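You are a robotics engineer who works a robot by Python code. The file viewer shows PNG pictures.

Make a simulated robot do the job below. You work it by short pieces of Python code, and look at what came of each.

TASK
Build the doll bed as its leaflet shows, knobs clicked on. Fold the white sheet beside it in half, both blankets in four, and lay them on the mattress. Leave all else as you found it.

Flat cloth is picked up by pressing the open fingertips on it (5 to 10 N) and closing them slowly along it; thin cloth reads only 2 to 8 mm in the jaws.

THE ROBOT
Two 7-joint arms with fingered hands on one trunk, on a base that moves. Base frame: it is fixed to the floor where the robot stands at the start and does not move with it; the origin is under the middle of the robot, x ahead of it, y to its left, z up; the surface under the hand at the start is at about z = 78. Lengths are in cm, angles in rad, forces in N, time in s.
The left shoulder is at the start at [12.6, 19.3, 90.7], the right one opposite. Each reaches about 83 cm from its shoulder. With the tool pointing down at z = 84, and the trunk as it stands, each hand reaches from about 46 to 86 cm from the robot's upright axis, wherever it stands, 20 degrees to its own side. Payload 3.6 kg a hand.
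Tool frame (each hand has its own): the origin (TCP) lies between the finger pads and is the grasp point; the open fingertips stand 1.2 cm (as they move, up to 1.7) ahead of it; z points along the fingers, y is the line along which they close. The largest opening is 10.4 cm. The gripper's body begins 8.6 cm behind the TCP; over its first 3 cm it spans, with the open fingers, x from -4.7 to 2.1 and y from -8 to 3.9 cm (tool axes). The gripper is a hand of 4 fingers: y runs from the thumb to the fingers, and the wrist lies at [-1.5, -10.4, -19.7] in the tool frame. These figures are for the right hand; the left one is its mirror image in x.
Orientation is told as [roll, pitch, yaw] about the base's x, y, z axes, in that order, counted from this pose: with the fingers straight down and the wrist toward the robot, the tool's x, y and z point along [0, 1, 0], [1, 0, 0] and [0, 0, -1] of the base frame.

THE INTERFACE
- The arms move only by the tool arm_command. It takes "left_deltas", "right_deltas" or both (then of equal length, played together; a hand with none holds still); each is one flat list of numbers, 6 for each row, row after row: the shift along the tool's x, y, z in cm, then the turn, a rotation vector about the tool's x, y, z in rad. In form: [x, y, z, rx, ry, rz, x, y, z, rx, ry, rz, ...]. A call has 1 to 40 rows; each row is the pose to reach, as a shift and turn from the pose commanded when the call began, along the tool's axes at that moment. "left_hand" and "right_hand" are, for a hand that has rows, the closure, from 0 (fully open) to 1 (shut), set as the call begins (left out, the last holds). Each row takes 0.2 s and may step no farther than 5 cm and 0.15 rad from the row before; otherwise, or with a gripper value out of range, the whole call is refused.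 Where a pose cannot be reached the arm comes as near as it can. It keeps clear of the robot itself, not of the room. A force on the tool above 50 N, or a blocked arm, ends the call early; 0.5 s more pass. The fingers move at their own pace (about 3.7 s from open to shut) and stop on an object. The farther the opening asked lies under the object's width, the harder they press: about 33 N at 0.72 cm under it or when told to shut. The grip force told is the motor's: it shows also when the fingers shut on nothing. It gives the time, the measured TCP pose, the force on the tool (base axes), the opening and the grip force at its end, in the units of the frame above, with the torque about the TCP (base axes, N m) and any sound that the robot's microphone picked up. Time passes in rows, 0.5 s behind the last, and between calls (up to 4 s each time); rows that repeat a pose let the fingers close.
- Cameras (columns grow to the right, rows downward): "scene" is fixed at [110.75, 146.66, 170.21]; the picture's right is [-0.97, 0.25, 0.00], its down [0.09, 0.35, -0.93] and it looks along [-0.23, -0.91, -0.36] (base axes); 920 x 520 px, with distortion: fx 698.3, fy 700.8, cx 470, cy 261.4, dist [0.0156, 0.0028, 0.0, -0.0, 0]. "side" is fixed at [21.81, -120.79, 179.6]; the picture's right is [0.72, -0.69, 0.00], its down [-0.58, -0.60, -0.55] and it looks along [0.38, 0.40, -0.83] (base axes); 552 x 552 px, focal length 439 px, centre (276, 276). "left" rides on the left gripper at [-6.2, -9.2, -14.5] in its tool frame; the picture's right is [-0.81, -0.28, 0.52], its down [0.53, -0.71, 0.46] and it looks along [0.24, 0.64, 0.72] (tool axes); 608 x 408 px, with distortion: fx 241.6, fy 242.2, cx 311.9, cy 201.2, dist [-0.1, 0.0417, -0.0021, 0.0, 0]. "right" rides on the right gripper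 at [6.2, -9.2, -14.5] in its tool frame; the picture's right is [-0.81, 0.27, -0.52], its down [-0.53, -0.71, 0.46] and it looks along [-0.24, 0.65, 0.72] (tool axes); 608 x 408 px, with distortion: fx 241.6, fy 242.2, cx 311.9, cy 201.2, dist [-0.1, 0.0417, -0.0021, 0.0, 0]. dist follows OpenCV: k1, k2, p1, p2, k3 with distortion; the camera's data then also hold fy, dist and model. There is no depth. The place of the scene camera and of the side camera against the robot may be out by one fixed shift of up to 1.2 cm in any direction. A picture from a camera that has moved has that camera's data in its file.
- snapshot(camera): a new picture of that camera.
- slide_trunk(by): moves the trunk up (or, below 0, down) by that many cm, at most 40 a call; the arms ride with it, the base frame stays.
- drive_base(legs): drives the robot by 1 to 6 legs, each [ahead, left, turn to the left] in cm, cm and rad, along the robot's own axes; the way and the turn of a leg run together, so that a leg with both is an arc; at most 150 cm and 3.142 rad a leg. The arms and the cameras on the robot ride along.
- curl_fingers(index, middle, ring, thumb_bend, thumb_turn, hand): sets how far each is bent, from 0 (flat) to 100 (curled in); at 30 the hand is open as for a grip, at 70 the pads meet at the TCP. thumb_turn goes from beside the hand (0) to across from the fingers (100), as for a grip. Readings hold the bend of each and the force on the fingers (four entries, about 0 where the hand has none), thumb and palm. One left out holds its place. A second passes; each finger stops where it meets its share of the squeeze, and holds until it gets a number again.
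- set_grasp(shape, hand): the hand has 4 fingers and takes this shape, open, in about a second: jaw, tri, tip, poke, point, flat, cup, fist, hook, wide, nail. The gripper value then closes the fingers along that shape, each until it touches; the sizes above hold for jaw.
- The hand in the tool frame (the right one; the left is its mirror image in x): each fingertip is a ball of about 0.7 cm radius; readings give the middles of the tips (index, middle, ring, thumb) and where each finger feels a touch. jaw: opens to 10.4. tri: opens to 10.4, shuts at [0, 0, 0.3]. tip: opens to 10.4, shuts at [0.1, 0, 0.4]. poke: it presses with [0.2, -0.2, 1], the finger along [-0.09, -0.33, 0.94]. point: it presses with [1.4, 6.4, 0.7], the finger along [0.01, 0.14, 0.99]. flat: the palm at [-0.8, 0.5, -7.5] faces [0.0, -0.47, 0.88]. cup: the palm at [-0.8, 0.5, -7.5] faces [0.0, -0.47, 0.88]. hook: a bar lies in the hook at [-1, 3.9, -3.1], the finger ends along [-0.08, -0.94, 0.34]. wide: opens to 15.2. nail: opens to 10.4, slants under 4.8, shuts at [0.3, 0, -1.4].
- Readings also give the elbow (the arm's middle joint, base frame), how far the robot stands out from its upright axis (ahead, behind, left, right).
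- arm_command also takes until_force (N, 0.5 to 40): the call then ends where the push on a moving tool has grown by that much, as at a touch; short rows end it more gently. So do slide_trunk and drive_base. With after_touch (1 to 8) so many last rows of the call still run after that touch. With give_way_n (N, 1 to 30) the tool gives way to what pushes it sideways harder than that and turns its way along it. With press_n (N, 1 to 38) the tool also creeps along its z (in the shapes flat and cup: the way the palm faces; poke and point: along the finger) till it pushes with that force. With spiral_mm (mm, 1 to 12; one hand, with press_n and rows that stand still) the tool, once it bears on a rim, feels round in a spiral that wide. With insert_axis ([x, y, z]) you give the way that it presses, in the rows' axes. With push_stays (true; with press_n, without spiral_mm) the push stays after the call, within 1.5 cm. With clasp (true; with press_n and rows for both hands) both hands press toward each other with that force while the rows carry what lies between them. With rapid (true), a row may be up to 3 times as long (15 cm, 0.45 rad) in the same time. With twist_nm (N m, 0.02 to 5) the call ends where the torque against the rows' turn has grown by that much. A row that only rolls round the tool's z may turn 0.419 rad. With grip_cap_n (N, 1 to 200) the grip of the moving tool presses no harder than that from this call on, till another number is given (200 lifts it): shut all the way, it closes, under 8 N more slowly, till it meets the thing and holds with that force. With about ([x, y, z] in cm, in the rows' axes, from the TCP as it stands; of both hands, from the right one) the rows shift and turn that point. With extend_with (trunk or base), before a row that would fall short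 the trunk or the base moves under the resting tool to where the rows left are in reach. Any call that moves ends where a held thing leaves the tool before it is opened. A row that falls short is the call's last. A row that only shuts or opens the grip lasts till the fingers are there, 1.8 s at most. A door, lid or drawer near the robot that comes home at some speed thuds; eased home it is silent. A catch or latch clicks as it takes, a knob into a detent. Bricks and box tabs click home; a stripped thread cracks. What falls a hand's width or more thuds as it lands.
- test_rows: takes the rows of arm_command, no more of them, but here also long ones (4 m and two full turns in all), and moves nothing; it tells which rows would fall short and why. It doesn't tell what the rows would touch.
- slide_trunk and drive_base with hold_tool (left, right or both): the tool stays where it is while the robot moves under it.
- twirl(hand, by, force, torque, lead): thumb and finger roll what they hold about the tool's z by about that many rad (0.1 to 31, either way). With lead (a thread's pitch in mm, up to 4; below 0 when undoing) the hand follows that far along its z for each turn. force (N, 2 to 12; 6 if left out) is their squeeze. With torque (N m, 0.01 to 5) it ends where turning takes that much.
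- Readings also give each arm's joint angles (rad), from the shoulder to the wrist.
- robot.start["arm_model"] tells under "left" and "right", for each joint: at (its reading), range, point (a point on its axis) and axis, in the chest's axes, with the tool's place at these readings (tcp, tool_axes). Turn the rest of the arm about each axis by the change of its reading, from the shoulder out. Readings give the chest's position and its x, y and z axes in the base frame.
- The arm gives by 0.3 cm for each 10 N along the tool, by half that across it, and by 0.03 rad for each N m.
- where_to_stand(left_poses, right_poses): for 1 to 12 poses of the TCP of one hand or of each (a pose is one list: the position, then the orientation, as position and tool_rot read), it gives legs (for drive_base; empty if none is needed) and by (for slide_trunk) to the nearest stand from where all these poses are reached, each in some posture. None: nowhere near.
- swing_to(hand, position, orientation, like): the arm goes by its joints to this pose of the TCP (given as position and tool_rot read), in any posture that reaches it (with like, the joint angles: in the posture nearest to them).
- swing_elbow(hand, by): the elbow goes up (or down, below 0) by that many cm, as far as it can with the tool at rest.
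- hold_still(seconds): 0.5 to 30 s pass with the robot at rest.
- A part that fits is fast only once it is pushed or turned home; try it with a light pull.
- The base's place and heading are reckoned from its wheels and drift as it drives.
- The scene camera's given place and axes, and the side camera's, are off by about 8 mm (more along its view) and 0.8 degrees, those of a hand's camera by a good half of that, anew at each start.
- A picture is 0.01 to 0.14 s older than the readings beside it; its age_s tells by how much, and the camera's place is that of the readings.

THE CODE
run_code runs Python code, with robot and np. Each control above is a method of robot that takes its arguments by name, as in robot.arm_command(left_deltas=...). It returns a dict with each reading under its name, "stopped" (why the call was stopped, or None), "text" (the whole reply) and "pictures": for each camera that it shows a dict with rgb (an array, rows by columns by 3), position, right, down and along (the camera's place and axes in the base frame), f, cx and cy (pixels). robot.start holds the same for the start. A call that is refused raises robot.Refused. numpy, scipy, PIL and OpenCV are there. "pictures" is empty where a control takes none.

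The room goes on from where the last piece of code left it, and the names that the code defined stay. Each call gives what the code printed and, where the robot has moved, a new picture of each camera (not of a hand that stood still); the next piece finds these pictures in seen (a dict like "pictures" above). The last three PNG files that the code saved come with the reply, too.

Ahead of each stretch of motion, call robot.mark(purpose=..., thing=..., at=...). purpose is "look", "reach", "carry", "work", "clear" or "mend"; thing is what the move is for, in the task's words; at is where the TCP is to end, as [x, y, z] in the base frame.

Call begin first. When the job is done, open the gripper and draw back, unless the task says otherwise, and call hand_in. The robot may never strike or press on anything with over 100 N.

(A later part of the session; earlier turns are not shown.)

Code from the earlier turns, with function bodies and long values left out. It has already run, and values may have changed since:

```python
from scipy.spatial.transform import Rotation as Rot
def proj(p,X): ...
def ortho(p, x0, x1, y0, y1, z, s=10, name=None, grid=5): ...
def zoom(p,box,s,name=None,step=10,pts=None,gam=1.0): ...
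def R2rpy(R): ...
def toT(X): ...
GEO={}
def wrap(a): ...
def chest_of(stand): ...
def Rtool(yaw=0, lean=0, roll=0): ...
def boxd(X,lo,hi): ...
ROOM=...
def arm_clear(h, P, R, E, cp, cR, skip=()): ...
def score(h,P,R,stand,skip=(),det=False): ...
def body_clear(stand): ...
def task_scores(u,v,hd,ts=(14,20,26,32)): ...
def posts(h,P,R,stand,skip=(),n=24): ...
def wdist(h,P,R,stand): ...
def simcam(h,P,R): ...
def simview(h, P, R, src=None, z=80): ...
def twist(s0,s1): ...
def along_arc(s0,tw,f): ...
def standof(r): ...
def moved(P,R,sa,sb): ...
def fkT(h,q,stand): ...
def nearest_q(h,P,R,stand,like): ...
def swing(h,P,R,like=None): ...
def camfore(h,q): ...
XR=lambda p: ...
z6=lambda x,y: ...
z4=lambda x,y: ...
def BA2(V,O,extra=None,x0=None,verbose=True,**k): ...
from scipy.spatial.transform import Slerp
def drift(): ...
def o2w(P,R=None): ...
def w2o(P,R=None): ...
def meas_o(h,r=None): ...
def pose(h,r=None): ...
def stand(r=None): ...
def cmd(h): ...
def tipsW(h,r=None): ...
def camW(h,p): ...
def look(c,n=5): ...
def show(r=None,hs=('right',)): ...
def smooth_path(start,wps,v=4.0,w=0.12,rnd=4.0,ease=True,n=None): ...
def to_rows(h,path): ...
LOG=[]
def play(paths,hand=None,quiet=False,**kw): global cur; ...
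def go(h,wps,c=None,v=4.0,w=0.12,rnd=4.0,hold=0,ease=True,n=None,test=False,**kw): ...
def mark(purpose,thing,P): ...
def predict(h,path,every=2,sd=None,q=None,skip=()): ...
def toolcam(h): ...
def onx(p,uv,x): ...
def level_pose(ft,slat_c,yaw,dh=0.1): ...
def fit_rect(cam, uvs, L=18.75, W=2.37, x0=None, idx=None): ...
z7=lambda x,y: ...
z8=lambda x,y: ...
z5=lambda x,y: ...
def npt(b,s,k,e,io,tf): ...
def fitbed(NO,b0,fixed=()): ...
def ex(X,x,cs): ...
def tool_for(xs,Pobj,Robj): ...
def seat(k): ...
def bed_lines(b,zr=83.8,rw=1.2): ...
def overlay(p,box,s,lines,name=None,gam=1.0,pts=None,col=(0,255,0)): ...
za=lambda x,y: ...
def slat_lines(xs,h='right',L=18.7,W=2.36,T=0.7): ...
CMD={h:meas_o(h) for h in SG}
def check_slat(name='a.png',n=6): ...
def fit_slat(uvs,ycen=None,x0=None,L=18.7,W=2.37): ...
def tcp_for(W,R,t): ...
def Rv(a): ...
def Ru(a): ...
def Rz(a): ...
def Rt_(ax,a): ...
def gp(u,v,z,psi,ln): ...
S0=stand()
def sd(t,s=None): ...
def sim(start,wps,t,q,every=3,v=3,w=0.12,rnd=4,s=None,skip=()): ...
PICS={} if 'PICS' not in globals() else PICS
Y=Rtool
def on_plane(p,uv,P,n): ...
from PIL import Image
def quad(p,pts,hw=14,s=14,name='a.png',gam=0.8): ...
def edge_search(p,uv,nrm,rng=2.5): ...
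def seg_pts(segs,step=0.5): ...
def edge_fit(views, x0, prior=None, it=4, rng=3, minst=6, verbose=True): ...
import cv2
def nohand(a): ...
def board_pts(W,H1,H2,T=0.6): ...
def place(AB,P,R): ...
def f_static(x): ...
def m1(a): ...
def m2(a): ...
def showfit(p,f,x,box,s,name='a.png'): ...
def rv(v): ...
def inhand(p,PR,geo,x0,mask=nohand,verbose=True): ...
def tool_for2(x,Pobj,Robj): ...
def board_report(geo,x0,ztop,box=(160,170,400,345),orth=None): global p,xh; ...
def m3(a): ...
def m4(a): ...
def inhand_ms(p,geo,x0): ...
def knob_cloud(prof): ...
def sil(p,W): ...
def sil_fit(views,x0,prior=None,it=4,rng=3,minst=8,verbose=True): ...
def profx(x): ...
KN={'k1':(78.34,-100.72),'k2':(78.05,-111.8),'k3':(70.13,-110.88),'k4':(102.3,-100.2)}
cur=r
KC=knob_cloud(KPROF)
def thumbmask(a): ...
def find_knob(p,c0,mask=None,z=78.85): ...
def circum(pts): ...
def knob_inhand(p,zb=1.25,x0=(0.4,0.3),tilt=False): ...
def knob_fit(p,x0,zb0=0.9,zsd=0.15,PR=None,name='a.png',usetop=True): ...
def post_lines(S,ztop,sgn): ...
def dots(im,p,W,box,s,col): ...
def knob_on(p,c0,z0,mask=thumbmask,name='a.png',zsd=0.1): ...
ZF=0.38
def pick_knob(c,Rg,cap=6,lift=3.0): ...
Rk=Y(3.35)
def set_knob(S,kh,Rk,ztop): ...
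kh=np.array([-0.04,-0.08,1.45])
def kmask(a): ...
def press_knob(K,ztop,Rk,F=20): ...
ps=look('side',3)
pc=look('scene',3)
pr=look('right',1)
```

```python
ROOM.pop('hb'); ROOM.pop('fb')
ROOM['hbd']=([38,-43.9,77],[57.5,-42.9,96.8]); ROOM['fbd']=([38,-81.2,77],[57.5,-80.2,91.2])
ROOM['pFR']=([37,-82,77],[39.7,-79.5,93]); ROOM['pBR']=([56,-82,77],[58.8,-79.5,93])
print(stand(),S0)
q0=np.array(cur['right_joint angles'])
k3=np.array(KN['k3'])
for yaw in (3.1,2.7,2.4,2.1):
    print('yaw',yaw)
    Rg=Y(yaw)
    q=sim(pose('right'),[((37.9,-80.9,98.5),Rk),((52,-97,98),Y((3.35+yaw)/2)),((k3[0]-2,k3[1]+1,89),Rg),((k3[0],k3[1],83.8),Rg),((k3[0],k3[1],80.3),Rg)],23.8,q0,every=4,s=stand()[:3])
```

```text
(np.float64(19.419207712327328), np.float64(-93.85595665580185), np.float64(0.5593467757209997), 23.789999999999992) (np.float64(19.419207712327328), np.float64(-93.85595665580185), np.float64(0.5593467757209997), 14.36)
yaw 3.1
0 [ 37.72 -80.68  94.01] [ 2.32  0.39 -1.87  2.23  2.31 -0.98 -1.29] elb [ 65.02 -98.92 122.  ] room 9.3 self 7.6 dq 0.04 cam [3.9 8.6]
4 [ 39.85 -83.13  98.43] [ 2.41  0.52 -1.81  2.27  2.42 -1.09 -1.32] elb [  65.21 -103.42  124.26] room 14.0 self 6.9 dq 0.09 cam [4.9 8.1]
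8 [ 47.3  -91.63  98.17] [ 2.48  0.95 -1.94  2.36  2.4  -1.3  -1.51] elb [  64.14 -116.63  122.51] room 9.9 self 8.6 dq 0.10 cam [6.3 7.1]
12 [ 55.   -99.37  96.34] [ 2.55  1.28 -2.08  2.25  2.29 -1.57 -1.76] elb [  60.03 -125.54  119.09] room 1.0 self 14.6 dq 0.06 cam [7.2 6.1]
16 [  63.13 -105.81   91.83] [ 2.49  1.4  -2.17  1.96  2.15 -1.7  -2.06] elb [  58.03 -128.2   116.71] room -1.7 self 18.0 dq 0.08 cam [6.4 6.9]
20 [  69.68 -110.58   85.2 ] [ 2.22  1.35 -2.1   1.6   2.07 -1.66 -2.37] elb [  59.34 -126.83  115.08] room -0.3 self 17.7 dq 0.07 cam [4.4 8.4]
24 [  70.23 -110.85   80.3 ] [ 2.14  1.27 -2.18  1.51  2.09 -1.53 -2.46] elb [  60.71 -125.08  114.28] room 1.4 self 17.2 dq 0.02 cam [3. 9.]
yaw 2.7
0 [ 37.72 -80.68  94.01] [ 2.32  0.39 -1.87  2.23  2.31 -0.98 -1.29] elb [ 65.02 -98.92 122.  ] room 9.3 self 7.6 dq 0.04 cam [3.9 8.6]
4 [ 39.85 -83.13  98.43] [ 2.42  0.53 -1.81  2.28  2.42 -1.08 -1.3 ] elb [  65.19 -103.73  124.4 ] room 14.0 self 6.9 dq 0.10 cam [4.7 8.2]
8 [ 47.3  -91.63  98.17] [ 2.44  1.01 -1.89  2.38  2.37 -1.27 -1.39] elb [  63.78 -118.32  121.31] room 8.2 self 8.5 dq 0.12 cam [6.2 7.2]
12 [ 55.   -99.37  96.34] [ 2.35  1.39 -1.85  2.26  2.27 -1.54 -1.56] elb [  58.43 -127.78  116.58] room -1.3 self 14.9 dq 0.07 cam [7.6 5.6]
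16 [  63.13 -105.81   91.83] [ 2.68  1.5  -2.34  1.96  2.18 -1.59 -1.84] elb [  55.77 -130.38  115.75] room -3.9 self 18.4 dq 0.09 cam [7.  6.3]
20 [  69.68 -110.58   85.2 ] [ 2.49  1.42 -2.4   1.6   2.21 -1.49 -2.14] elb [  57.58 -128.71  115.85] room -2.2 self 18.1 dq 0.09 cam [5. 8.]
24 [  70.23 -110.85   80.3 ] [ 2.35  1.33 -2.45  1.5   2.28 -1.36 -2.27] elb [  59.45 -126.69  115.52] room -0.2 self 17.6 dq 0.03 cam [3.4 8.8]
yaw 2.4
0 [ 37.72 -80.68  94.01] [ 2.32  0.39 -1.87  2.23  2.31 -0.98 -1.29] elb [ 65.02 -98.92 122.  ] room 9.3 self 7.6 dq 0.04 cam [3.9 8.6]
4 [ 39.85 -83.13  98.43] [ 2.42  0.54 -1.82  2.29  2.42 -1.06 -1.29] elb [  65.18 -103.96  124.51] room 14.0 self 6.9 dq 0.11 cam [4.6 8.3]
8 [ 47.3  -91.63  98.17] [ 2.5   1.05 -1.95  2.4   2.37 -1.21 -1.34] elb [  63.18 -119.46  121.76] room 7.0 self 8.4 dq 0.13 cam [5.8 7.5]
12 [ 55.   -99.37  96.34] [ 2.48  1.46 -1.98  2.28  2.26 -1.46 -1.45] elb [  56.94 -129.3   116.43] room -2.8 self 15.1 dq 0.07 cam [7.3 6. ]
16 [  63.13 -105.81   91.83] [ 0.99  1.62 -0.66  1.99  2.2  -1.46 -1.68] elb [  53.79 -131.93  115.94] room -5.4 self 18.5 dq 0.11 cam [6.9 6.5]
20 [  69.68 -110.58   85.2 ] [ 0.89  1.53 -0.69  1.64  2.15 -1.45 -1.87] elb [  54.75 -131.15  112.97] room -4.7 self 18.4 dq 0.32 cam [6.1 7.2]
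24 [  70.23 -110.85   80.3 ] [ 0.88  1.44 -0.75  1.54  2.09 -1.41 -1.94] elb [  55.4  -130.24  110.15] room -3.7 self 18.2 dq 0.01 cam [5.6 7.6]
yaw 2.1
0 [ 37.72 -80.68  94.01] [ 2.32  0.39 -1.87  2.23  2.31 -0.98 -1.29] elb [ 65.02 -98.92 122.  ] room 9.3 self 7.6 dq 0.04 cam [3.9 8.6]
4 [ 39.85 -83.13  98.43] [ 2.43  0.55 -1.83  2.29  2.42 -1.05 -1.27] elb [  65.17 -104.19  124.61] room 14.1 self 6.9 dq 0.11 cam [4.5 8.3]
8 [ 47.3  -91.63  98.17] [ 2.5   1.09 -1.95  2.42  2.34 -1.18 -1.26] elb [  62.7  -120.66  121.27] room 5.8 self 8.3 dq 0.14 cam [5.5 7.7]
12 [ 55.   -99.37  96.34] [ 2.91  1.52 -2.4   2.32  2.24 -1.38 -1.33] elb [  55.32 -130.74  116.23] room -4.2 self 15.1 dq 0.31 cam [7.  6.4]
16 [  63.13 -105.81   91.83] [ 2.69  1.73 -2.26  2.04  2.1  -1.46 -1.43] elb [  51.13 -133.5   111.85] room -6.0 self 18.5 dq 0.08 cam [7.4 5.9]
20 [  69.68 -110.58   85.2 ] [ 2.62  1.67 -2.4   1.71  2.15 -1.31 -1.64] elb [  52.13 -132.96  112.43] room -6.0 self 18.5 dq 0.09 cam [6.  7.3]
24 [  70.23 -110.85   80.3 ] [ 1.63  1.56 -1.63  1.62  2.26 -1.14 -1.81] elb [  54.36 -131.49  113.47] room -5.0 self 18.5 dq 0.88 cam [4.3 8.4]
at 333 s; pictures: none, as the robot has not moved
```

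```python
for yaw in (3.35,3.6,3.85):
    print('yaw',yaw)
    Rg=Y(yaw)
    q=sim(pose('right'),[((37.9,-80.9,98.5),Rk),((55,-93,98),Y((3.35+yaw)/2)),((k3[0]-1,k3[1]+2,89),Rg),((k3[0],k3[1],83.8),Rg),((k3[0],k3[1],80.3),Rg)],23.8,q0,every=4,s=stand()[:3])
    print('to FL')
    q=sim(((k3[0],k3[1],80.3),Rg),[((k3[0],k3[1],88),Rg),((60,-88,101),Y(yaw-0.3)),((46,-62,103),Y(2.4)),((37.8,-43.3,101),Y(1.57)),((37.8,-43.3,98),Y(1.57))],23.8,q,every=4,s=stand()[:3])
# what happened earlier near k2
import re
for i,t in enumerate(LOG[-32:]):
    m=re.search(r'right position: (\[.*?\])',t); e=re.search(r'right elbow: (\[.*?\])',t)
    if m and e: print(i,o2w(toT(np.array(eval(m.group(1))))),o2w(toT(np.array(eval(e.group(1))))))
print(LOG[-1][:1500])
```

```text
3   1.27 -2.21  1.63  2.01 -1.69 -2.53] elb [  60.61 -125.2   116.05] room 1.3 self 17.3 dq 0.06 cam [3.3 8.9]
24 [  70.23 -110.85   80.3 ] [ 2.22  1.21 -2.3   1.54  2.03 -1.55 -2.62] elb [  61.75 -123.59  115.23] room 2.9 self 16.8 dq 0.02 cam [2.  9.2]
to FL
0 [  70.23 -110.85   80.52] [ 2.23  1.21 -2.31  1.55  2.03 -1.55 -2.61] elb [  61.71 -123.64  115.36] room 2.9 self 16.8 dq 0.01 cam [2.  9.2]
4 [  70.23 -110.85   85.82] [ 2.36  1.28 -2.27  1.62  2.02 -1.7  -2.55] elb [  60.46 -125.36  116.54] room 1.1 self 17.3 dq 0.05 cam [3.2 8.9]
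8 [  66.97 -103.58   92.14] [ 2.43  1.23 -2.14  1.79  2.17 -1.73 -2.2 ] elb [  61.16 -124.16  118.19] room 2.3 self 16.9 dq 0.10 cam [5.7 7.5]
12 [ 62.71 -94.04  97.56] [ 2.46  1.06 -2.01  1.87  2.36 -1.6  -1.84] elb [  63.32 -119.67  120.7 ] room 6.8 self 15.4 dq 0.09 cam [7.1 6.3]
16 [ 57.96 -84.22 101.29] [ 2.47  0.84 -1.91  1.88  2.47 -1.39 -1.51] elb [  64.89 -113.3   123.28] room 13.2 self 13.1 dq 0.09 cam [6.9 6.5]
20 [ 52.4  -73.88 102.09] [ 2.51  0.57 -1.93  1.86  2.52 -1.05 -1.17] elb [  64.62 -105.53  126.35] room 17.9 self 10.3 dq 0.09 cam [4.5 8.3]
24 [ 46.83 -63.54 102.88] [ 2.58  0.26 -1.96  1.74  2.54 -0.78 -0.84] elb [ 61.37 -96.69 129.54] room 23.0 self 7.2 dq 0.08 cam [1.5 9.3]
28 [ 42.04 -52.98 102.04] [ 2.75 -0.13 -2.12  1.56  2.61 -0.46 -0.34] elb [ 52.66 -87.92 133.35] room 17.2 self 0.9 dq 0.14 cam [-2.5  9.1]
32 [ 38.11 -44.   100.83] [ 2.57 -0.4  -1.94  1.22  1.89 -0.68  0.59] elb [ 48.58 -81.08 127.65] room 12.7 self -2.5 dq 0.35 cam [-5.5  7.7]
36 [ 37.8 -43.3  98. ] [ 2.38 -0.4  -1.84  1.19  1.61 -0.79  0.69] elb [ 50.04 -80.06 123.22] room 9.8 self -1.0 dq 0.00 cam [-5.9  7.4]
yaw 3.6
0 [ 37.72 -80.68  94.01] [ 2.32  0.39 -1.87  2.23  2.31 -0.98 -1.29] elb [ 65.02 -98.92 122.01] room 9.3 self 7.6 dq 0.04 cam [3.9 8.6]
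4 [ 40.33 -82.62  98.43] [ 2.4   0.51 -1.8   2.24  2.43 -1.13 -1.36] elb [  65.23 -102.84  123.98] room 14.1 self 7.5 dq 0.08 cam [5.1 7.9]
8 [ 49.57 -89.16  98.16] [ 2.36  0.83 -1.81  2.2   2.38 -1.45 -1.63] elb [  65.53 -112.73  121.17] room 13.8 self 11.6 dq 0.08 cam [7.  6.4]
12 [ 57.88 -96.21  96.18] [ 2.37  1.07 -1.93  2.09  2.27 -1.69 -1.96] elb [  63.56 -119.62  119.51] room 6.9 self 15.4 dq 0.09 cam [6.9 6.5]
16 [  64.85 -103.97   91.77] [ 2.35  1.22 -2.05  1.92  2.07 -1.81 -2.33] elb [  61.46 -123.82  117.54] room 2.7 self 16.8 dq 0.10 cam [5.2 7.9]
20 [  69.95 -110.3    85.21] [ 2.2   1.26 -2.07  1.68  1.88 -1.78 -2.66] elb [  60.95 -124.76  115.25] room 1.7 self 17.1 dq 0.08 cam [2.7 9.1]
24 [  70.23 -110.85   80.3 ] [ 2.1   1.21 -2.12  1.6   1.86 -1.65 -2.72] elb [  61.78 -123.52  114.02] room 3.0 self 16.8 dq 0.02 cam [1.6 9.3]
to FL
0 [  70.23 -110.85   80.52] [ 2.11  1.22 -2.13  1.6   1.86 -1.65 -2.72] elb [  61.75 -123.57  114.14] room 2.9 self 16.8 dq 0.01 cam [1.6 9.3]
4 [  70.23 -110.85   85.82] [ 2.18  1.28 -2.03  1.68  1.87 -1.81 -2.67] elb [  60.65 -125.18  115.1 ] room 1.3 self 17.3 dq 0.06 cam [2.8 9. ]
8 [  66.97 -103.58   92.14] [ 2.24  1.21 -1.9   1.81  2.06 -1.86 -2.32] elb [  61.94 -123.21  116.51] room 3.3 self 16.7 dq 0.10 cam [5.5 7.7]
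12 [ 62.71 -94.04  97.56] [ 2.31  1.01 -1.82  1.86  2.28 -1.76 -1.96] elb [  64.39 -117.85  119.01] room 8.6 self 14.8 dq 0.09 cam [7.2 6.1]
16 [ 57.96 -84.22 101.29] [ 2.33  0.79 -1.74  1.83  2.41 -1.56 -1.6 ] elb [  65.83 -111.26  121.01] room 15.2 self 12.3 dq 0.11 cam [7.7 5.5]
20 [ 52.4  -73.88 102.09] [ 2.36  0.57 -1.75  1.81  2.41 -1.21 -1.17] elb [  65.67 -104.62  123.01] room 18.0 self 9.8 dq 0.10 cam [5.7 7.6]
24 [ 46.83 -63.54 102.88] [ 2.45  0.3  -1.81  1.73  2.35 -0.88 -0.71] elb [ 63.02 -96.83 126.24] room 23.0 self 6.9 dq 0.11 cam [1.9 9.3]
28 [ 42.04 -52.98 102.04] [ 2.64 -0.08 -2.01  1.56  2.31 -0.54 -0.13] elb [ 55.08 -88.25 131.12] room 17.2 self 2.8 dq 0.16 cam [-2.7  9.1]
32 [ 38.11 -44.   100.83] [ 2.57 -0.4  -1.94  1.22  1.89 -0.68  0.59] elb [ 48.58 -81.08 127.65] room 12.7 self -2.5 dq 0.35 cam [-5.5  7.7]
36 [ 37.8 -43.3  98. ] [ 2.38 -0.4  -1.84  1.19  1.61 -0.79  0.69] elb [ 50.04 -80.06 123.22] room 9.8 self -1.0 dq 0.00 cam [-5.9  7.4]
yaw 3.85
0 [ 37.72 -80.68  94.01] [ 2.32  0.39 -1.87  2.23  2.31 -0.98 -1.29] elb [ 65.02 -98.92 122.01] room 9.3 self 7.6 dq 0.04 cam [3.9 8.6]
4 [ 40.33 -82.62  98.43] [ 2.39  0.5  -1.79  2.23  2.43 -1.14 -1.37] elb [  65.23 -102.64  123.89] room 14.1 self 7.5 dq 0.08 cam [5.2 7.9]
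8 [ 49.57 -89.16  98.16] [ 2.33  0.81 -1.78  2.2   2.37 -1.5  -1.67] elb [  65.78 -111.82  120.79] room 14.3 self 11.5 dq 0.09 cam [7.1 6.2]
12 [ 57.88 -96.21  96.18] [ 2.37  1.02 -1.92  2.1   2.25 -1.73 -2.05] elb [  64.06 -118.41  119.73] room 8.1 self 15.0 dq 0.09 cam [6.6 6.7]
16 [  64.85 -103.97   91.77] [ 2.33  1.19 -2.02  1.96  1.99 -1.87 -2.46] elb [  62.03 -122.93  117.52] room 3.6 self 16.6 dq 0.11 cam [4.6 8.3]
20 [  69.95 -110.3    85.21] [ 2.18  1.25 -2.06  1.76  1.76 -1.82 -2.8 ] elb [  61.2  -124.4   115.18] room 2.1 self 17.0 dq 0.08 cam [1.8 9.3]
24 [  70.23 -110.85   80.3 ] [ 2.09  1.2  -2.12  1.68  1.73 -1.68 -2.85] elb [  61.99 -123.19  114.01] room 3.3 self 16.7 dq 0.02 cam [0.8 9.4]
to FL
0 [  70.23 -110.85   80.52] [ 2.11  1.2  -2.12  1.68  1.73 -1.69 -2.85] elb [  61.96 -123.23  114.14] room 3.3 self 16.7 dq 0.01 cam [0.8 9.4]
4 [  70.23 -110.85   85.82] [ 2.24  1.26 -2.11  1.75  1.77 -1.82 -2.82] elb [  61.01 -124.66  115.71] room 1.8 self 17.1 dq 0.06 cam [1.7 9.3]
8 [  66.97 -103.58   92.14] [ 2.33  1.15 -2.02  1.86  2.   -1.88 -2.5 ] elb [  62.58 -121.95  117.85] room 4.5 self 16.2 dq 0.10 cam [4.3 8.4]
12 [ 62.71 -94.04  97.56] [ 2.36  0.94 -1.9   1.87  2.26 -1.82 -2.15] elb [  64.86 -115.88  120.4 ] room 10.6 self 14.0 dq 0.08 cam [6.4 7. ]
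16 [ 57.96 -84.22 101.29] [ 2.38  0.71 -1.81  1.79  2.44 -1.64 -1.78] elb [  65.77 -109.1   122.45] room 16.7 self 11.5 dq 0.12 cam [7.4 5.8]
20 [ 52.4  -73.88 102.09] [ 2.4   0.53 -1.8   1.77  2.48 -1.25 -1.31] elb [  65.29 -103.42  124.  ] room 18.1 self 9.4 dq 0.11 cam [6.1 7.3]
24 [ 46.83 -63.54 102.88] [ 2.52  0.27 -1.9   1.72  2.47 -0.83 -0.82] elb [ 62.08 -96.62 128.15] room 23.0 self 7.0 dq 0.13 cam [1.9 9.3]
28 [ 42.04 -52.98 102.04] [ 2.73 -0.12 -2.1   1.56  2.55 -0.47 -0.29] elb [ 53.17 -88.   132.94] room 17.2 self 1.4 dq 0.14 cam [-2.5  9.1]
32 [ 38.11 -44.   100.83] [ 2.57 -0.4  -1.94  1.22  1.89 -0.68  0.59] elb [ 48.58 -81.08 127.65] room 12.7 self -2.5 dq 0.35 cam [-5.5  7.7]
36 [ 37.8 -43.3  98. ] [ 2.38 -0.4  -1.84  1.19  1.61 -0.79  0.69] elb [ 50.04 -80.06 123.22] room 9.8 self -1.0 dq 0.00 cam [-5.9  7.4]
t: 333.2
left_position: [24.51, -37.54, 107.66]
left_tool_rot: [0.002, -0.002, -0.784]
left_force: [0.6, -0.4, 0.6]
left_torque: [0.08, 0.11, -0.02]
left_width: 10.38
left_grip_force: 0.0
left_shape: jaw
left_bend: [30.0, 30.0, 30.0, 30.0, 97.0]
left_finger forces: [0.0, 0.1, 0.1, 0.0, 0.0, 0.0]
left_fingertips: [[-0.58, 5.75, 0.28], [1.09, 5.93, 0.43], [2.79, 6.06, -0.08], [0.01, -5.87, 0.25]]
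left_joint angles: [1.435, 1.251, -0.169, 1.299, 1.805, -2.002, -1.047]
left_elbow: [0.8, -45.4, 110.9]
right_position: [23.22, -87.75, 93.7]
right_tool_rot: [-0.009, -0.004, -3.107]
right_force: [0.7, 0.6, 2.5]
right_torque: [-0.01, -0.08, 0.0]
right_width: 0.0
right_grip_force: 5.1
right_shape: tri
right_bend: [70.0, 71.0, 97.0, 70.0, 100.0]
right_finger forces: [0.0, 0.0, 0.0, 0.0, 0.0, 0.1]
right_fingertips: [[0.8, 0.49, 0.38], [-0.89, 0.27, 0.43], [-2.51, -0.71, -5.77], [0.04, -0.3, 0.3]]
right_joint angles: [2.351, 0.394, -1.868, 2.262, 2.283, -0.967, -1.267]
right_elbow: [47.7, -110.0, 121.8]
right joints allow a turn about the tool's z of: [0.698, -2.269]
trunk travel left (down, up): [-38.2, 15.4]
robot x, y, heading: [2.95, -97.63, 0.388]
stands out: [48.0, 26.0, 64.0, 35.0]
chest position: [8.37, -94.96, 115.83]
chest axes: [[0.8056, 0.3269, -0.4941], [-0.376, 0.9266, 0.0], [0.4579, 0.1858, 0.8694]]
heard: snap
stops so far: 1
stopped in row 11 (right hand): the force on the tool changed by as much as was asked; the commanded pose now lies on the row's line, as far along as
at 333 s; pictures: none, as the robot has not moved
```

```python
print(GEO['right']['rng'])
S=stand()[:3]
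for nm,P in (('FL',(37.77,-43.32,97.3)),('BL',(57.66,-43.4,97.3)),('k3',(70.2,-110.85,80.3)),('k4',(102.3,-100.2,80.3))):
    for t in (23.8,20,17,14):
        print(nm,t,' '.join('%d:%.0f'%(a,score('right',P,Y(np.radians(a)),sd(t,S),skip=('pFL','pBL','hbd','table'))) for a in range(-30,240,15)))
for i,t in enumerate(LOG[-32:]):
    m=re.search(r'right_position: (\[.*?\])',t); e=re.search(r'right_elbow: (\[.*?\])',t); a=re.search(r'right_tool_rot: (\[.*?\])',t)
    if m and e: print(i,o2w(toT(np.array(eval(m.group(1))))),o2w(toT(np.array(eval(e.group(1))))),a.group(1))
```

```text
[[-1.15  2.97]
 [-0.4   2.57]
 [-2.57  2.57]
 [ 0.03  2.51]
 [-2.86  2.86]
 [-2.01  2.01]
 [-3.    3.  ]]
FL 23.8 -30:-9 -15:-9 0:-9 15:-9 30:-9 45:-9 60:-9 75:-9 90:1 105:1 120:0 135:-9 150:-9 165:-9 180:-9 195:-9 210:-9 225:-9
FL 20 -30:-9 -15:-9 0:-9 15:-9 30:-9 45:-9 60:-9 75:-9 90:0 105:1 120:0 135:-9 150:-9 165:-9 180:-9 195:-9 210:-9 225:-9
FL 17 -30:-9 -15:-9 0:-9 15:-9 30:-9 45:-9 60:-9 75:-9 90:0 105:0 120:-0 135:-9 150:-9 165:-9 180:-9 195:-9 210:-9 225:-9
FL 14 -30:-9 -15:-9 0:-9 15:-9 30:-9 45:-9 60:-9 75:-9 90:-2 105:-1 120:-1 135:-9 150:-9 165:-9 180:-9 195:-9 210:-9 225:-9
BL 23.8 -30:-9 -15:-9 0:-9 15:-9 30:-9 45:1 60:2 75:2 90:2 105:1 120:-9 135:-9 150:-9 165:-9 180:-9 195:-9 210:-9 225:-9
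BL 20 -30:-9 -15:-9 0:-9 15:-9 30:-9 45:1 60:2 75:2 90:2 105:1 120:-9 135:-9 150:-9 165:-9 180:-9 195:-9 210:-9 225:-9
BL 17 -30:-9 -15:-9 0:-9 15:-9 30:-9 45:1 60:2 75:2 90:2 105:2 120:-9 135:-9 150:-9 165:-9 180:-9 195:-9 210:-9 225:-9
BL 14 -30:-9 -15:-9 0:-9 15:-9 30:-9 45:1 60:2 75:2 90:2 105:1 120:-9 135:-9 150:-9 165:-9 180:-9 195:-9 210:-9 225:-9
k3 23.8 -30:3 -15:2 0:3 15:3 30:5 45:6 60:6 75:6 90:6 105:6 120:6 135:6 150:6 165:6 180:6 195:7 210:6 225:7
k3 20 -30:1 -15:1 0:1 15:2 30:3 45:5 60:6 75:6 90:6 105:6 120:6 135:6 150:6 165:6 180:6 195:6 210:6 225:7
k3 17 -30:0 -15:0 0:0 15:1 30:2 45:4 60:6 75:6 90:6 105:6 120:6 135:6 150:6 165:6 180:6 195:6 210:6 225:6
k3 14 -30:-9 -15:-9 0:-9 15:1 30:2 45:3 60:5 75:5 90:6 105:6 120:6 135:6 150:6 165:6 180:6 195:6 210:6 225:6
k4 23.8 -30:2 -15:4 0:6 15:4 30:-9 45:-9 60:-9 75:-9 90:-9 105:-9 120:-9 135:-9 150:-9 165:-9 180:-9 195:-9 210:-9 225:-9
k4 20 -30:3 -15:4 0:6 15:8 30:6 45:-9 60:-9 75:-9 90:-9 105:-9 120:-9 135:-9 150:-9 165:-9 180:-9 195:-9 210:-9 225:-9
k4 17 -30:3 -15:4 0:6 15:8 30:8 45:3 60:-9 75:-9 90:-9 105:-9 120:-9 135:-9 150:-9 165:-9 180:-9 195:-9 210:-9 225:-9
k4 14 -30:3 -15:4 0:6 15:8 30:8 45:5 60:-9 75:-9 90:-9 105:-9 120:-9 135:-9 150:-9 165:-9 180:-9 195:-9 210:-9 225:-9
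0 [  73.94 -102.25   84.08] [  63.26 -119.93  108.9 ] [0.005, -0.002, 2.95]
1 [  73.95 -102.27   88.06] [  63.24 -120.44  110.5 ] [0.005, -0.002, 2.948]
2 [ 47.41 -80.81  97.68] [ 61.75 -91.88 126.  ] [0.033, -0.004, -1.641]
3 [ 47.58 -80.79  96.24] [ 61.45 -90.71 125.1 ] [0.052, -0.024, -1.541]
4 [ 47.62 -80.8   96.36] [ 62.15 -91.81 124.9 ] [-0.005, -0.01, -1.607]
5 [ 47.7  -80.78  94.44] [ 62.37 -91.37 123.6 ] [-0.003, -0.01, -1.606]
6 [ 47.72 -80.81  89.33] [ 62.58 -90.21 120.5 ] [-0.003, -0.01, -1.607]
7 [ 47.75 -80.81  95.58] [ 62.33 -91.68 124.2 ] [-0.003, -0.009, -1.606]
8 [  78.33 -100.81   83.56] [  63.88 -120.03  114.3 ] [0.002, 0.0, 2.229]
9 [  78.36 -100.57   80.08] [  64.29 -118.84  112.6 ] [0.002, 0.0, 2.229]
10 [  78.33 -100.56   80.11] [  64.3  -118.94  112.7 ] [0.002, 0.0, 2.229]
11 [  78.31 -100.53   83.1 ] [  63.87 -119.93  113.8 ] [0.002, 0.0, 2.229]
12 [ 58.06 -80.44  94.31] [  65.48 -114.58  120.2 ] [0.002, 0.0, 2.229]
13 [ 57.94 -80.66  92.99] [  65.61 -115.36  117.8 ] [0.059, -0.12, 2.222]
14 [ 58.27 -80.48  92.17] [  66.18 -113.34  118.1 ] [0.134, -0.089, 2.222]
15 [ 58.2  -80.47  92.  ] [  66.18 -113.34  118.  ] [0.134, -0.089, 2.222]
16 [ 58.33 -80.3   91.49] [  66.24 -113.12  117.7 ] [0.134, -0.089, 2.222]
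17 [ 58.31 -80.4   91.49] [  66.26 -113.22  117.7 ] [0.134, -0.089, 2.222]
18 [ 57.84 -80.76  95.  ] [  65.45 -114.99  120.2 ] [0.003, 0.002, 2.234]
19 [ 57.73 -80.82  94.26] [  65.38 -115.2   119.8 ] [-0.002, -0.005, 2.227]
20 [ 57.67 -80.68  93.65] [  65.51 -114.77  119.8 ] [-0.002, 0.004, 2.225]
21 [ 58.48 -81.52  96.16] [  65.03 -116.08  120.4 ] [-0.002, 0.002, 2.224]
22 [  78.2  -111.79   83.69] [  63.64 -120.37  114.1 ] [0.003, -0.002, 2.929]
23 [  78.26 -111.67   80.29] [  64.16 -119.27  112.4 ] [0.003, 0.0, 2.929]
24 [  78.25 -111.7    80.31] [  64.06 -119.29  112.5 ] [0.003, 0.0, 2.929]
25 [  78.24 -111.75   83.28] [  63.63 -120.38  113.6 ] [0.003, 0.0, 2.929]
26 [ 37.68 -80.64  94.72] [ 65.41 -98.35 122.4 ] [0.0, 0.002, -3.105]
27 [ 37.69 -80.91  93.05] [ 65.69 -98.2  121.4 ] [-0.002, 0.002, -3.105]
28 [ 37.74 -80.95  91.65] [ 65.64 -97.9  121.  ] [-0.002, 0.002, -3.105]
29 [ 37.74 -80.84  94.31] [ 65.66 -98.61 121.9 ] [-0.005, -0.005, -3.105]
30 [ 37.72 -80.83  94.34] [ 65.66 -98.61 121.9 ] [-0.005, -0.007, -3.105]
31 [ 37.71 -80.66  93.7 ] [ 65.62 -98.41 121.8 ] [-0.009, -0.004, -3.107]
at 333 s; pictures: none, as the robot has not moved
```

```python
CMD['right']=meas_o('right')
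Rg=Y(3.7)
for yF in (1.57,1.75,1.9):
    wp=[((37.9,-80.9,98.5),Rk),((57,-92,97.5),Y(3.55)),((k3[0]-0.5,k3[1]+2.5,88),Rg),((k3[0],k3[1],83.8),Rg),((k3[0],k3[1],80.3),Rg),((k3[0],k3[1],86),Rg),((62,-88,101),Y(3.3)),((50,-62,103),Y(2.3)),((37.8,-43.3,101),Y(yF)),((37.8,-43.3,96),Y(yF))]
    path=[]; prev=cmd('right')
    for P,R in wp:
        for f in (0.5,1): 
            path.append((prev[0]+(np.array(P)-prev[0])*f,Slerp([0,1],Rot.from_matrix([prev[1],R]))(f).as_matrix()))
        prev=(np.array(P,float),R)
    print(yF,robot.test_rows(right_deltas=to_rows('right',path))['text'])
    print(score('right',(37.8,-43.3,97),Y(yF),stand(),skip=('pFL','hbd'),det=True), wdist('right',(37.8,-43.3,97),Y(yF),stand()))
```

```text
1.57 right hand would fall short: row 18 (row 18: the arm would meet the robot's body; short by 0.5 cm and 0.017 rad; another posture of the arm reaches the last pose; with extend_with the robot looks for a place from which the rows are in reach)
right fingertips at the last pose, as now bent (base frame): [[28.7, -50.4, 95.3], [30.4, -50.9, 95.3], [31.8, -52.1, 101.5], [29.4, -51.3, 95.5]]
(np.float64(0.500765619386768), array([ 2.09, -0.37, -1.55,  1.19,  1.23, -1.05,  0.64]), (np.float64(17.340233766221065), np.float64(0.5989449739427615), array([ 51.83, -79.83, 115.97]))) 52.9503251561553
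1.75 every row is in reach
right fingertips at the last pose, as now bent (base frame): [[28.6, -50.5, 95.3], [30.3, -50.7, 95.3], [32.0, -51.6, 101.5], [29.4, -51.3, 95.5]]
(np.float64(0.696953619357342), array([ 2.09, -0.35, -1.56,  1.15,  1.38, -0.98,  0.38]), (np.float64(17.495548685617994), np.float64(0.696953619357342), array([ 52.19, -80.07, 116.19]))) 53.55006317256682
1.9 every row is in reach
right fingertips at the last pose, as now bent (base frame): [[28.6, -50.7, 95.3], [30.3, -50.6, 95.3], [32.0, -51.3, 101.5], [29.5, -51.3, 95.5]]
(np.float64(0.6763889080762362), array([ 2.1 , -0.36, -1.56,  1.09,  1.53, -0.94,  0.13]), (np.float64(17.08660116484741), np.float64(0.6784692052557997), array([ 52.14, -80.03, 116.21]))) 54.33086301940237
at 333 s; pictures: scene, side
```

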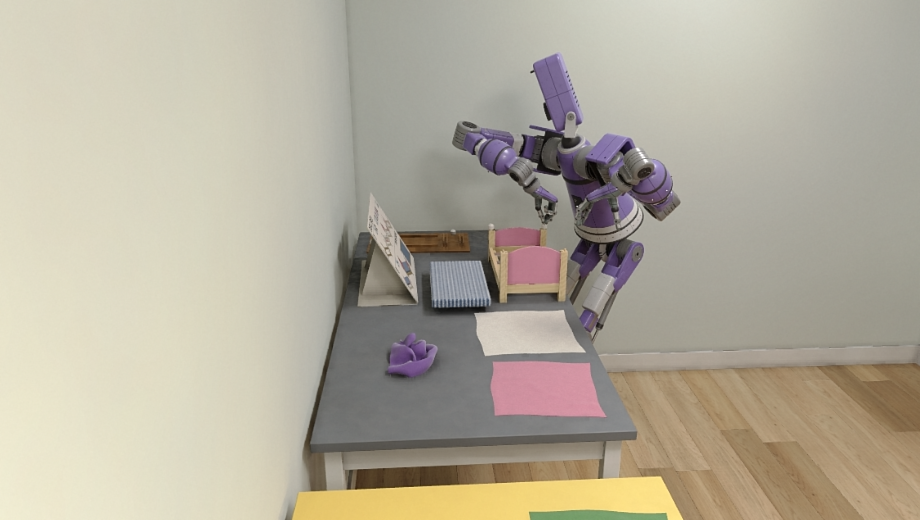

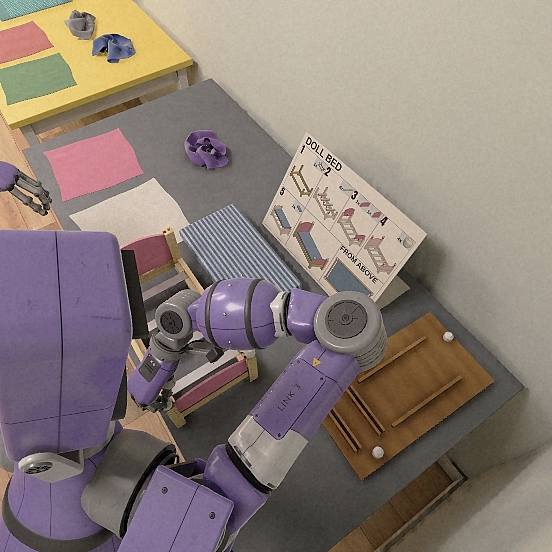

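```python
CMD['right']=meas_o('right')
Rg=Y(3.7)
mark('reach','knob',(k3[0],k3[1],80.3))
P0,_=pose('right')
r=go('right',[(P0+[0,0,4.5],Rk),((57,-92,97.5),Y(3.55)),((k3[0]-0.5,k3[1]+2.5,88),Rg),((k3[0],k3[1],83.8),Rg)],c=0.64,v=3.2,rnd=4,grip_cap_n=7)
p=look('right',6); PICS['k3_hover']=p
c=find_knob(p,KN['k3'],thumbmask,z=78.85+ZF); print(c)
uv=proj(p,np.array([[c[0],c[1],80.3]]))[0]; box=(int(uv[0])-40,int(uv[1])-40,int(uv[0])+40,int(uv[1])+40); s=10
zoom(p,box,s,'a.png',step=10,gam=0.8); im=cv2.imread('a.png'); dots(im,p,(KC+[c[0],c[1],78.85+ZF])[::2],box,s,(0,255,0)); cv2.imwrite('a.png',im)
```

```text
t 337.8 stopped: None | trunk 23.7
 right P [  70.44 -110.9    84.  ] rpy [ 0.003  0.    -2.58 ] F [-0.02  0.1   0.4 ] Tq [ 0.01 -0.01 -0.01] w 3.69 g 0.0 ff [0.0, 0.0, 0.0, 0.0, 0.0, 0.0]
   q [ 2.2   1.28 -2.06  1.7   1.8  -1.78 -2.75] elb [  61.1  -124.47  114.6 ] camfore [2.  9.2]
  > right joints allow a turn about the tool's z of: [2.793, -0.349]
  > stops so far: 1
fit [70.266, -110.876] rms 0.35 n 19 sd [0.017, 0.013]
[  70.27 -110.88]
at 338 s; pictures: scene, right, side, a.png
```

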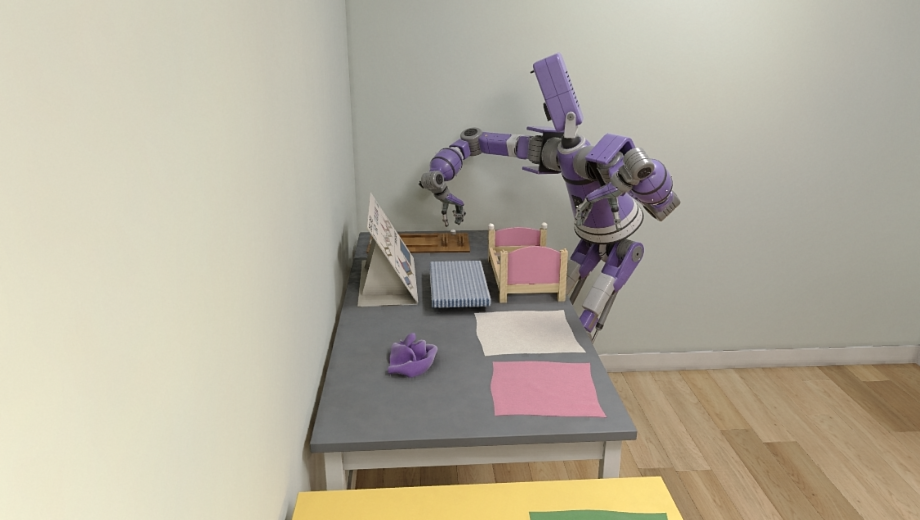

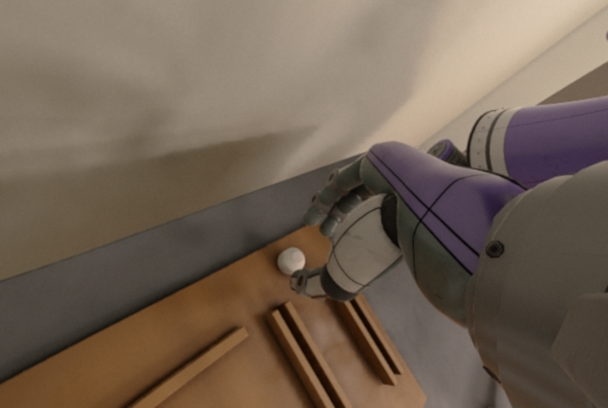

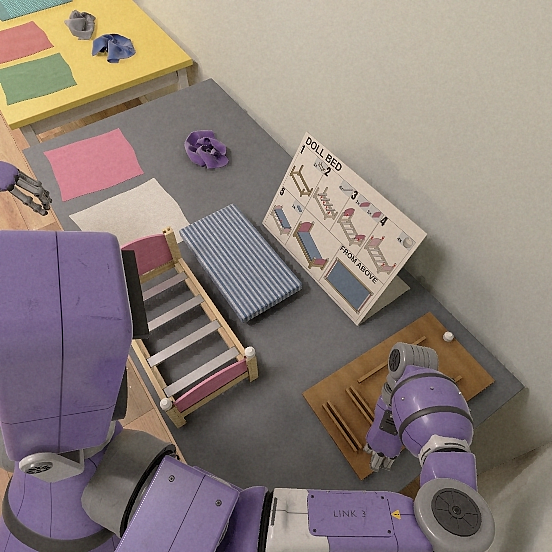

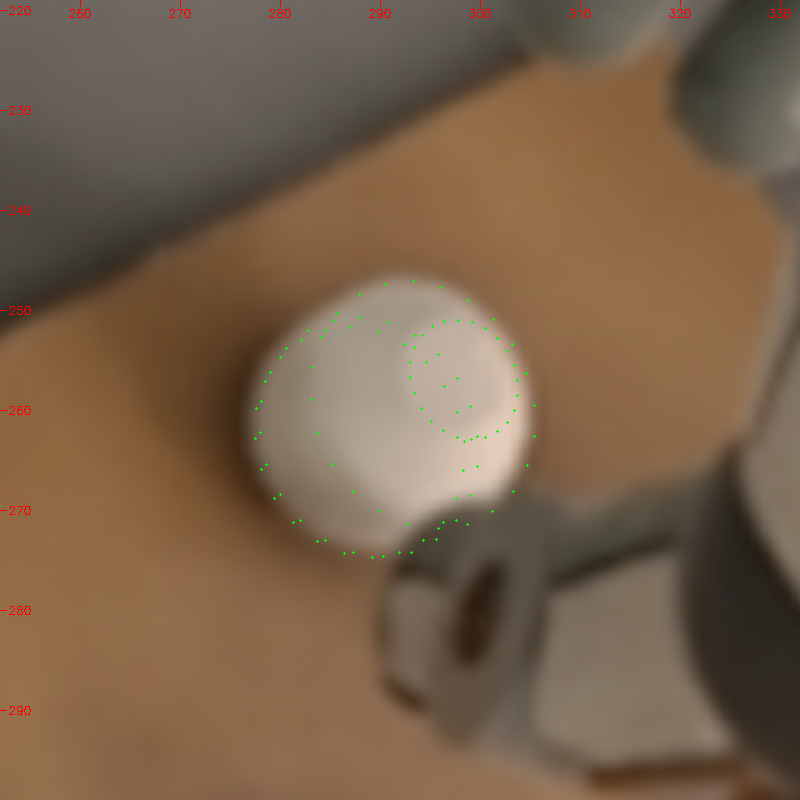

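```python
im=ortho(p,64,78,-116,-102,80.5,60,None,1)
G=np.array([c[0],c[1],80.3])-Rg@np.array([0.05,0.1,0])
for t in cur['right_fingertips']:
    w=G+Rg@np.array(t); print(w)
    cv2.circle(im,(int((-102-w[1])*60),int((78-w[0])*60)),42,(0,255,0),1)
Image.fromarray(im.astype(np.uint8)).save('a.png')
```

```text
[  68.58 -112.94   79.85]
[  67.68 -111.4    79.96]
[  69.65 -108.22   85.78]
[  72.63 -109.42   80.02]
at 338 s; pictures: a.png
```

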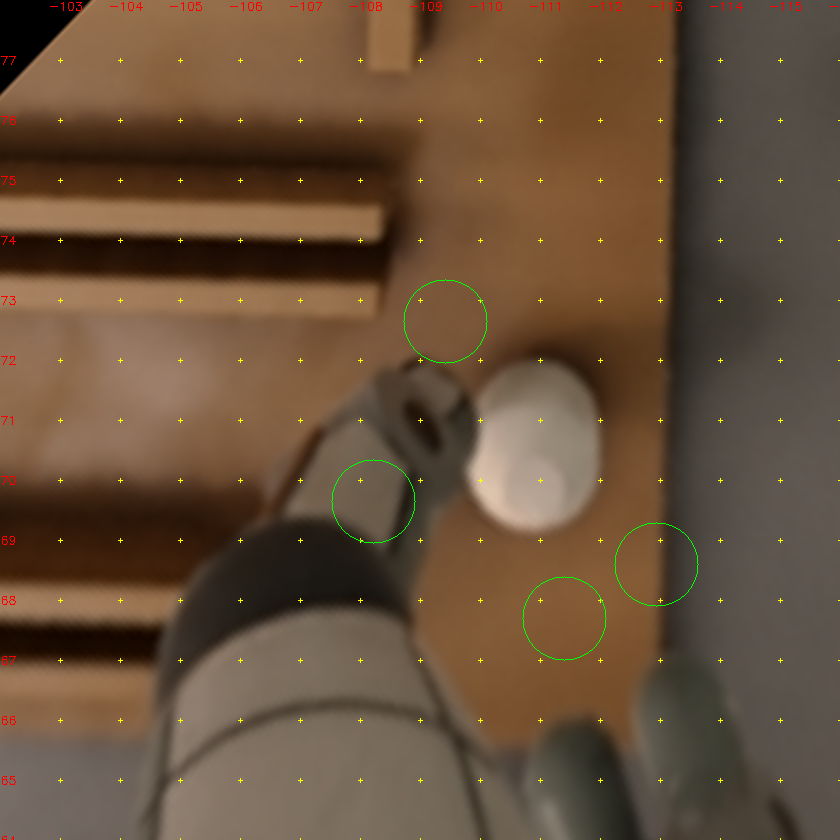

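```python
Rg=Y(3.55)
pick_knob(c,Rg)
p=look('right',6)
x=knob_fit(p,[0.1,0.1,1.07,0,0],zb0=1.07,zsd=0.02); print(x)
# left hand move test
CMD['left']=meas_o('left'); PL,RL=pose('left'); print(PL,R2rpy(RL))
for d,yw in (((-8,3,0),-0.61),((-10,0,0),-0.4),((-7,5,0),-0.3)):
    print(score('left',PL+d,Y(yw),stand(),det=True),wdist('left',PL+d,Y(yw),stand()))
    pth=smooth_path(cmd('left'),[(PL+d,Y(yw))]); print(robot.test_rows(left_deltas=to_rows('left',pth))['text'][:200]); predict('left',pth,every=9)
```

```text
t 342.0 stopped: None | trunk 23.7
 right P [  70.33 -110.79   80.33] rpy [ 0.005 -0.004 -2.73 ] F [-0.02  0.1   1.  ] Tq [-0.01  0.02 -0.02] w 1.35 g 4.5 ff [2.0, 3.5, 0.0, 0.0, 5.2, 0.1]
   q [ 2.09  1.25 -2.06  1.61  1.85 -1.67 -2.69] elb [  61.67 -123.66  113.5 ] camfore [2.  9.2]
  > left_mean force: [0.43, -0.4, 0.47]
  > right_mean force: [0.08, 0.02, 0.93]
  > right_touch: [[0.56, 1.05, 0.39], [-0.57, 0.94, 0.48], -, [0.0, -0.88, 0.31]]
  > right joints allow a turn about the tool's z of: [2.443, -0.524]
  > stops so far: 1
t 343.4 stopped: None | trunk 23.7
 right P [  70.35 -110.78   83.3 ] rpy [ 0.005 -0.002 -2.73 ] F [0.08 0.12 0.7 ] Tq [ 0.02 -0.03 -0.02] w 1.35 g 5.2 ff [1.8, 4.3, 0.0, 0.0, 5.8, 0.0]
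   q [ 2.15  1.29 -2.02  1.66  1.85 -1.75 -2.66] elb [  61.02 -124.58  114.1 ] camfore [2.6 9.1]
  > right_touch: [[0.56, 1.0, 0.4], [-0.62, 1.03, 0.46], -, [0.07, -0.87, 0.25]]
  > right joints allow a turn about the tool's z of: [2.618, -0.524]
  > stops so far: 1
[[0.87, 1.43, 0.4], [-0.88, 1.42, 0.47], [-2.49, -0.53, -6.26], [0.06, -1.42, 0.33]]
fit [0.086, -0.048, 1.077, 0.028, -0.035] rms 0.67 n 40 sd [0.026, 0.037, 0.022, 0.019, 0.013]
[ 0.09 -0.05  1.08  0.03 -0.03]
[ 30.43 -30.97 107.66] [ 0.   -0.   -0.61]
(np.float64(6.3427252374994225), array([ 0.33,  2.08, -0.29,  1.07, -0.27,  1.58,  1.37]), (np.float64(30.438624730241173), np.float64(16.508610405787177), array([  4.58, -47.84, 128.79]))) 54.57387610928861
every row is in reach
left fingertips at the last pose, as now bent (base frame): [[20.8, -37.7, 107.3], [22.1, -36.6, 107.2], [23.4, -35.5, 107.6], [13.0, -29.1, 107.4]]
0 [ 28.87 -30.38 107.66] [ 1.5   1.29 -0.31  1.22  1.83 -1.99 -1.12] elb [  7.4  -43.6  112.16] room 26.2 self 17.6 dq 0.14 cam [9.3 2. ]
3 [ 22.43 -27.97 107.66] [ 1.65  1.44 -0.58  1.07  1.93 -2.   -1.32] elb [  3.99 -44.55 114.87] room 30.4 self 18.2 dq 0.14 cam [9.4 1.2]
(np.float64(7.960843531914314), array([ 0.88,  2.03, -0.58,  1.38, -0.49,  1.42,  1.69]), (np.float64(30.207244957088818), np.float64(16.922719948920353), array([ -2.34, -51.  , 127.37]))) 50.0839488650766
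every row is in reach
left fingertips at the last pose, as now bent (base frame): [[19.2, -39.5, 107.3], [20.2, -38.1, 107.2], [21.2, -36.7, 107.6], [9.7, -32.6, 107.5]]
0 [ 28.48 -30.97 107.66] [ 1.37  1.3  -0.17  1.28  1.82 -1.98 -1.06] elb [  6.59 -43.89 111.47] room 26.1 self 17.7 dq 0.06 cam [9.2 2.4]
3 [ 20.43 -30.97 107.66] [ 0.52  1.37  0.72  1.38  1.84 -1.99 -1.  ] elb [  0.63 -46.4  110.47] room 30.2 self 18.3 dq 0.24 cam [9.1 2.8]
(np.float64(8.486876323422445), array([ 0.47,  2.  , -0.26,  1.12, -0.43,  1.42,  1.71]), (np.float64(30.976434272708985), np.float64(17.006160180700647), array([  2.34, -47.99, 127.11]))) 53.916296004432894
every row is in reach
left fingertips at the last pose, as now bent (base frame): [[23.4, -34.6, 107.3], [24.2, -33.1, 107.2], [25.1, -31.6, 107.6], [13.2, -28.7, 107.5]]
0 [ 29.06 -29.99 107.66] [ 1.45  1.26 -0.2   1.22  1.76 -2.   -1.07] elb [  7.9  -43.56 111.36] room 26.4 self 17.4 dq 0.07 cam [9.2 2.2]
3 [ 23.43 -25.97 107.66] [ 1.31  1.39 -0.11  1.12  1.76 -1.91 -1.06] elb [  4.13 -44.56 112.96] room 30.4 self 18.1 dq 0.04 cam [9.  2.9]
at 343 s; pictures: scene, right, side, a.png
```

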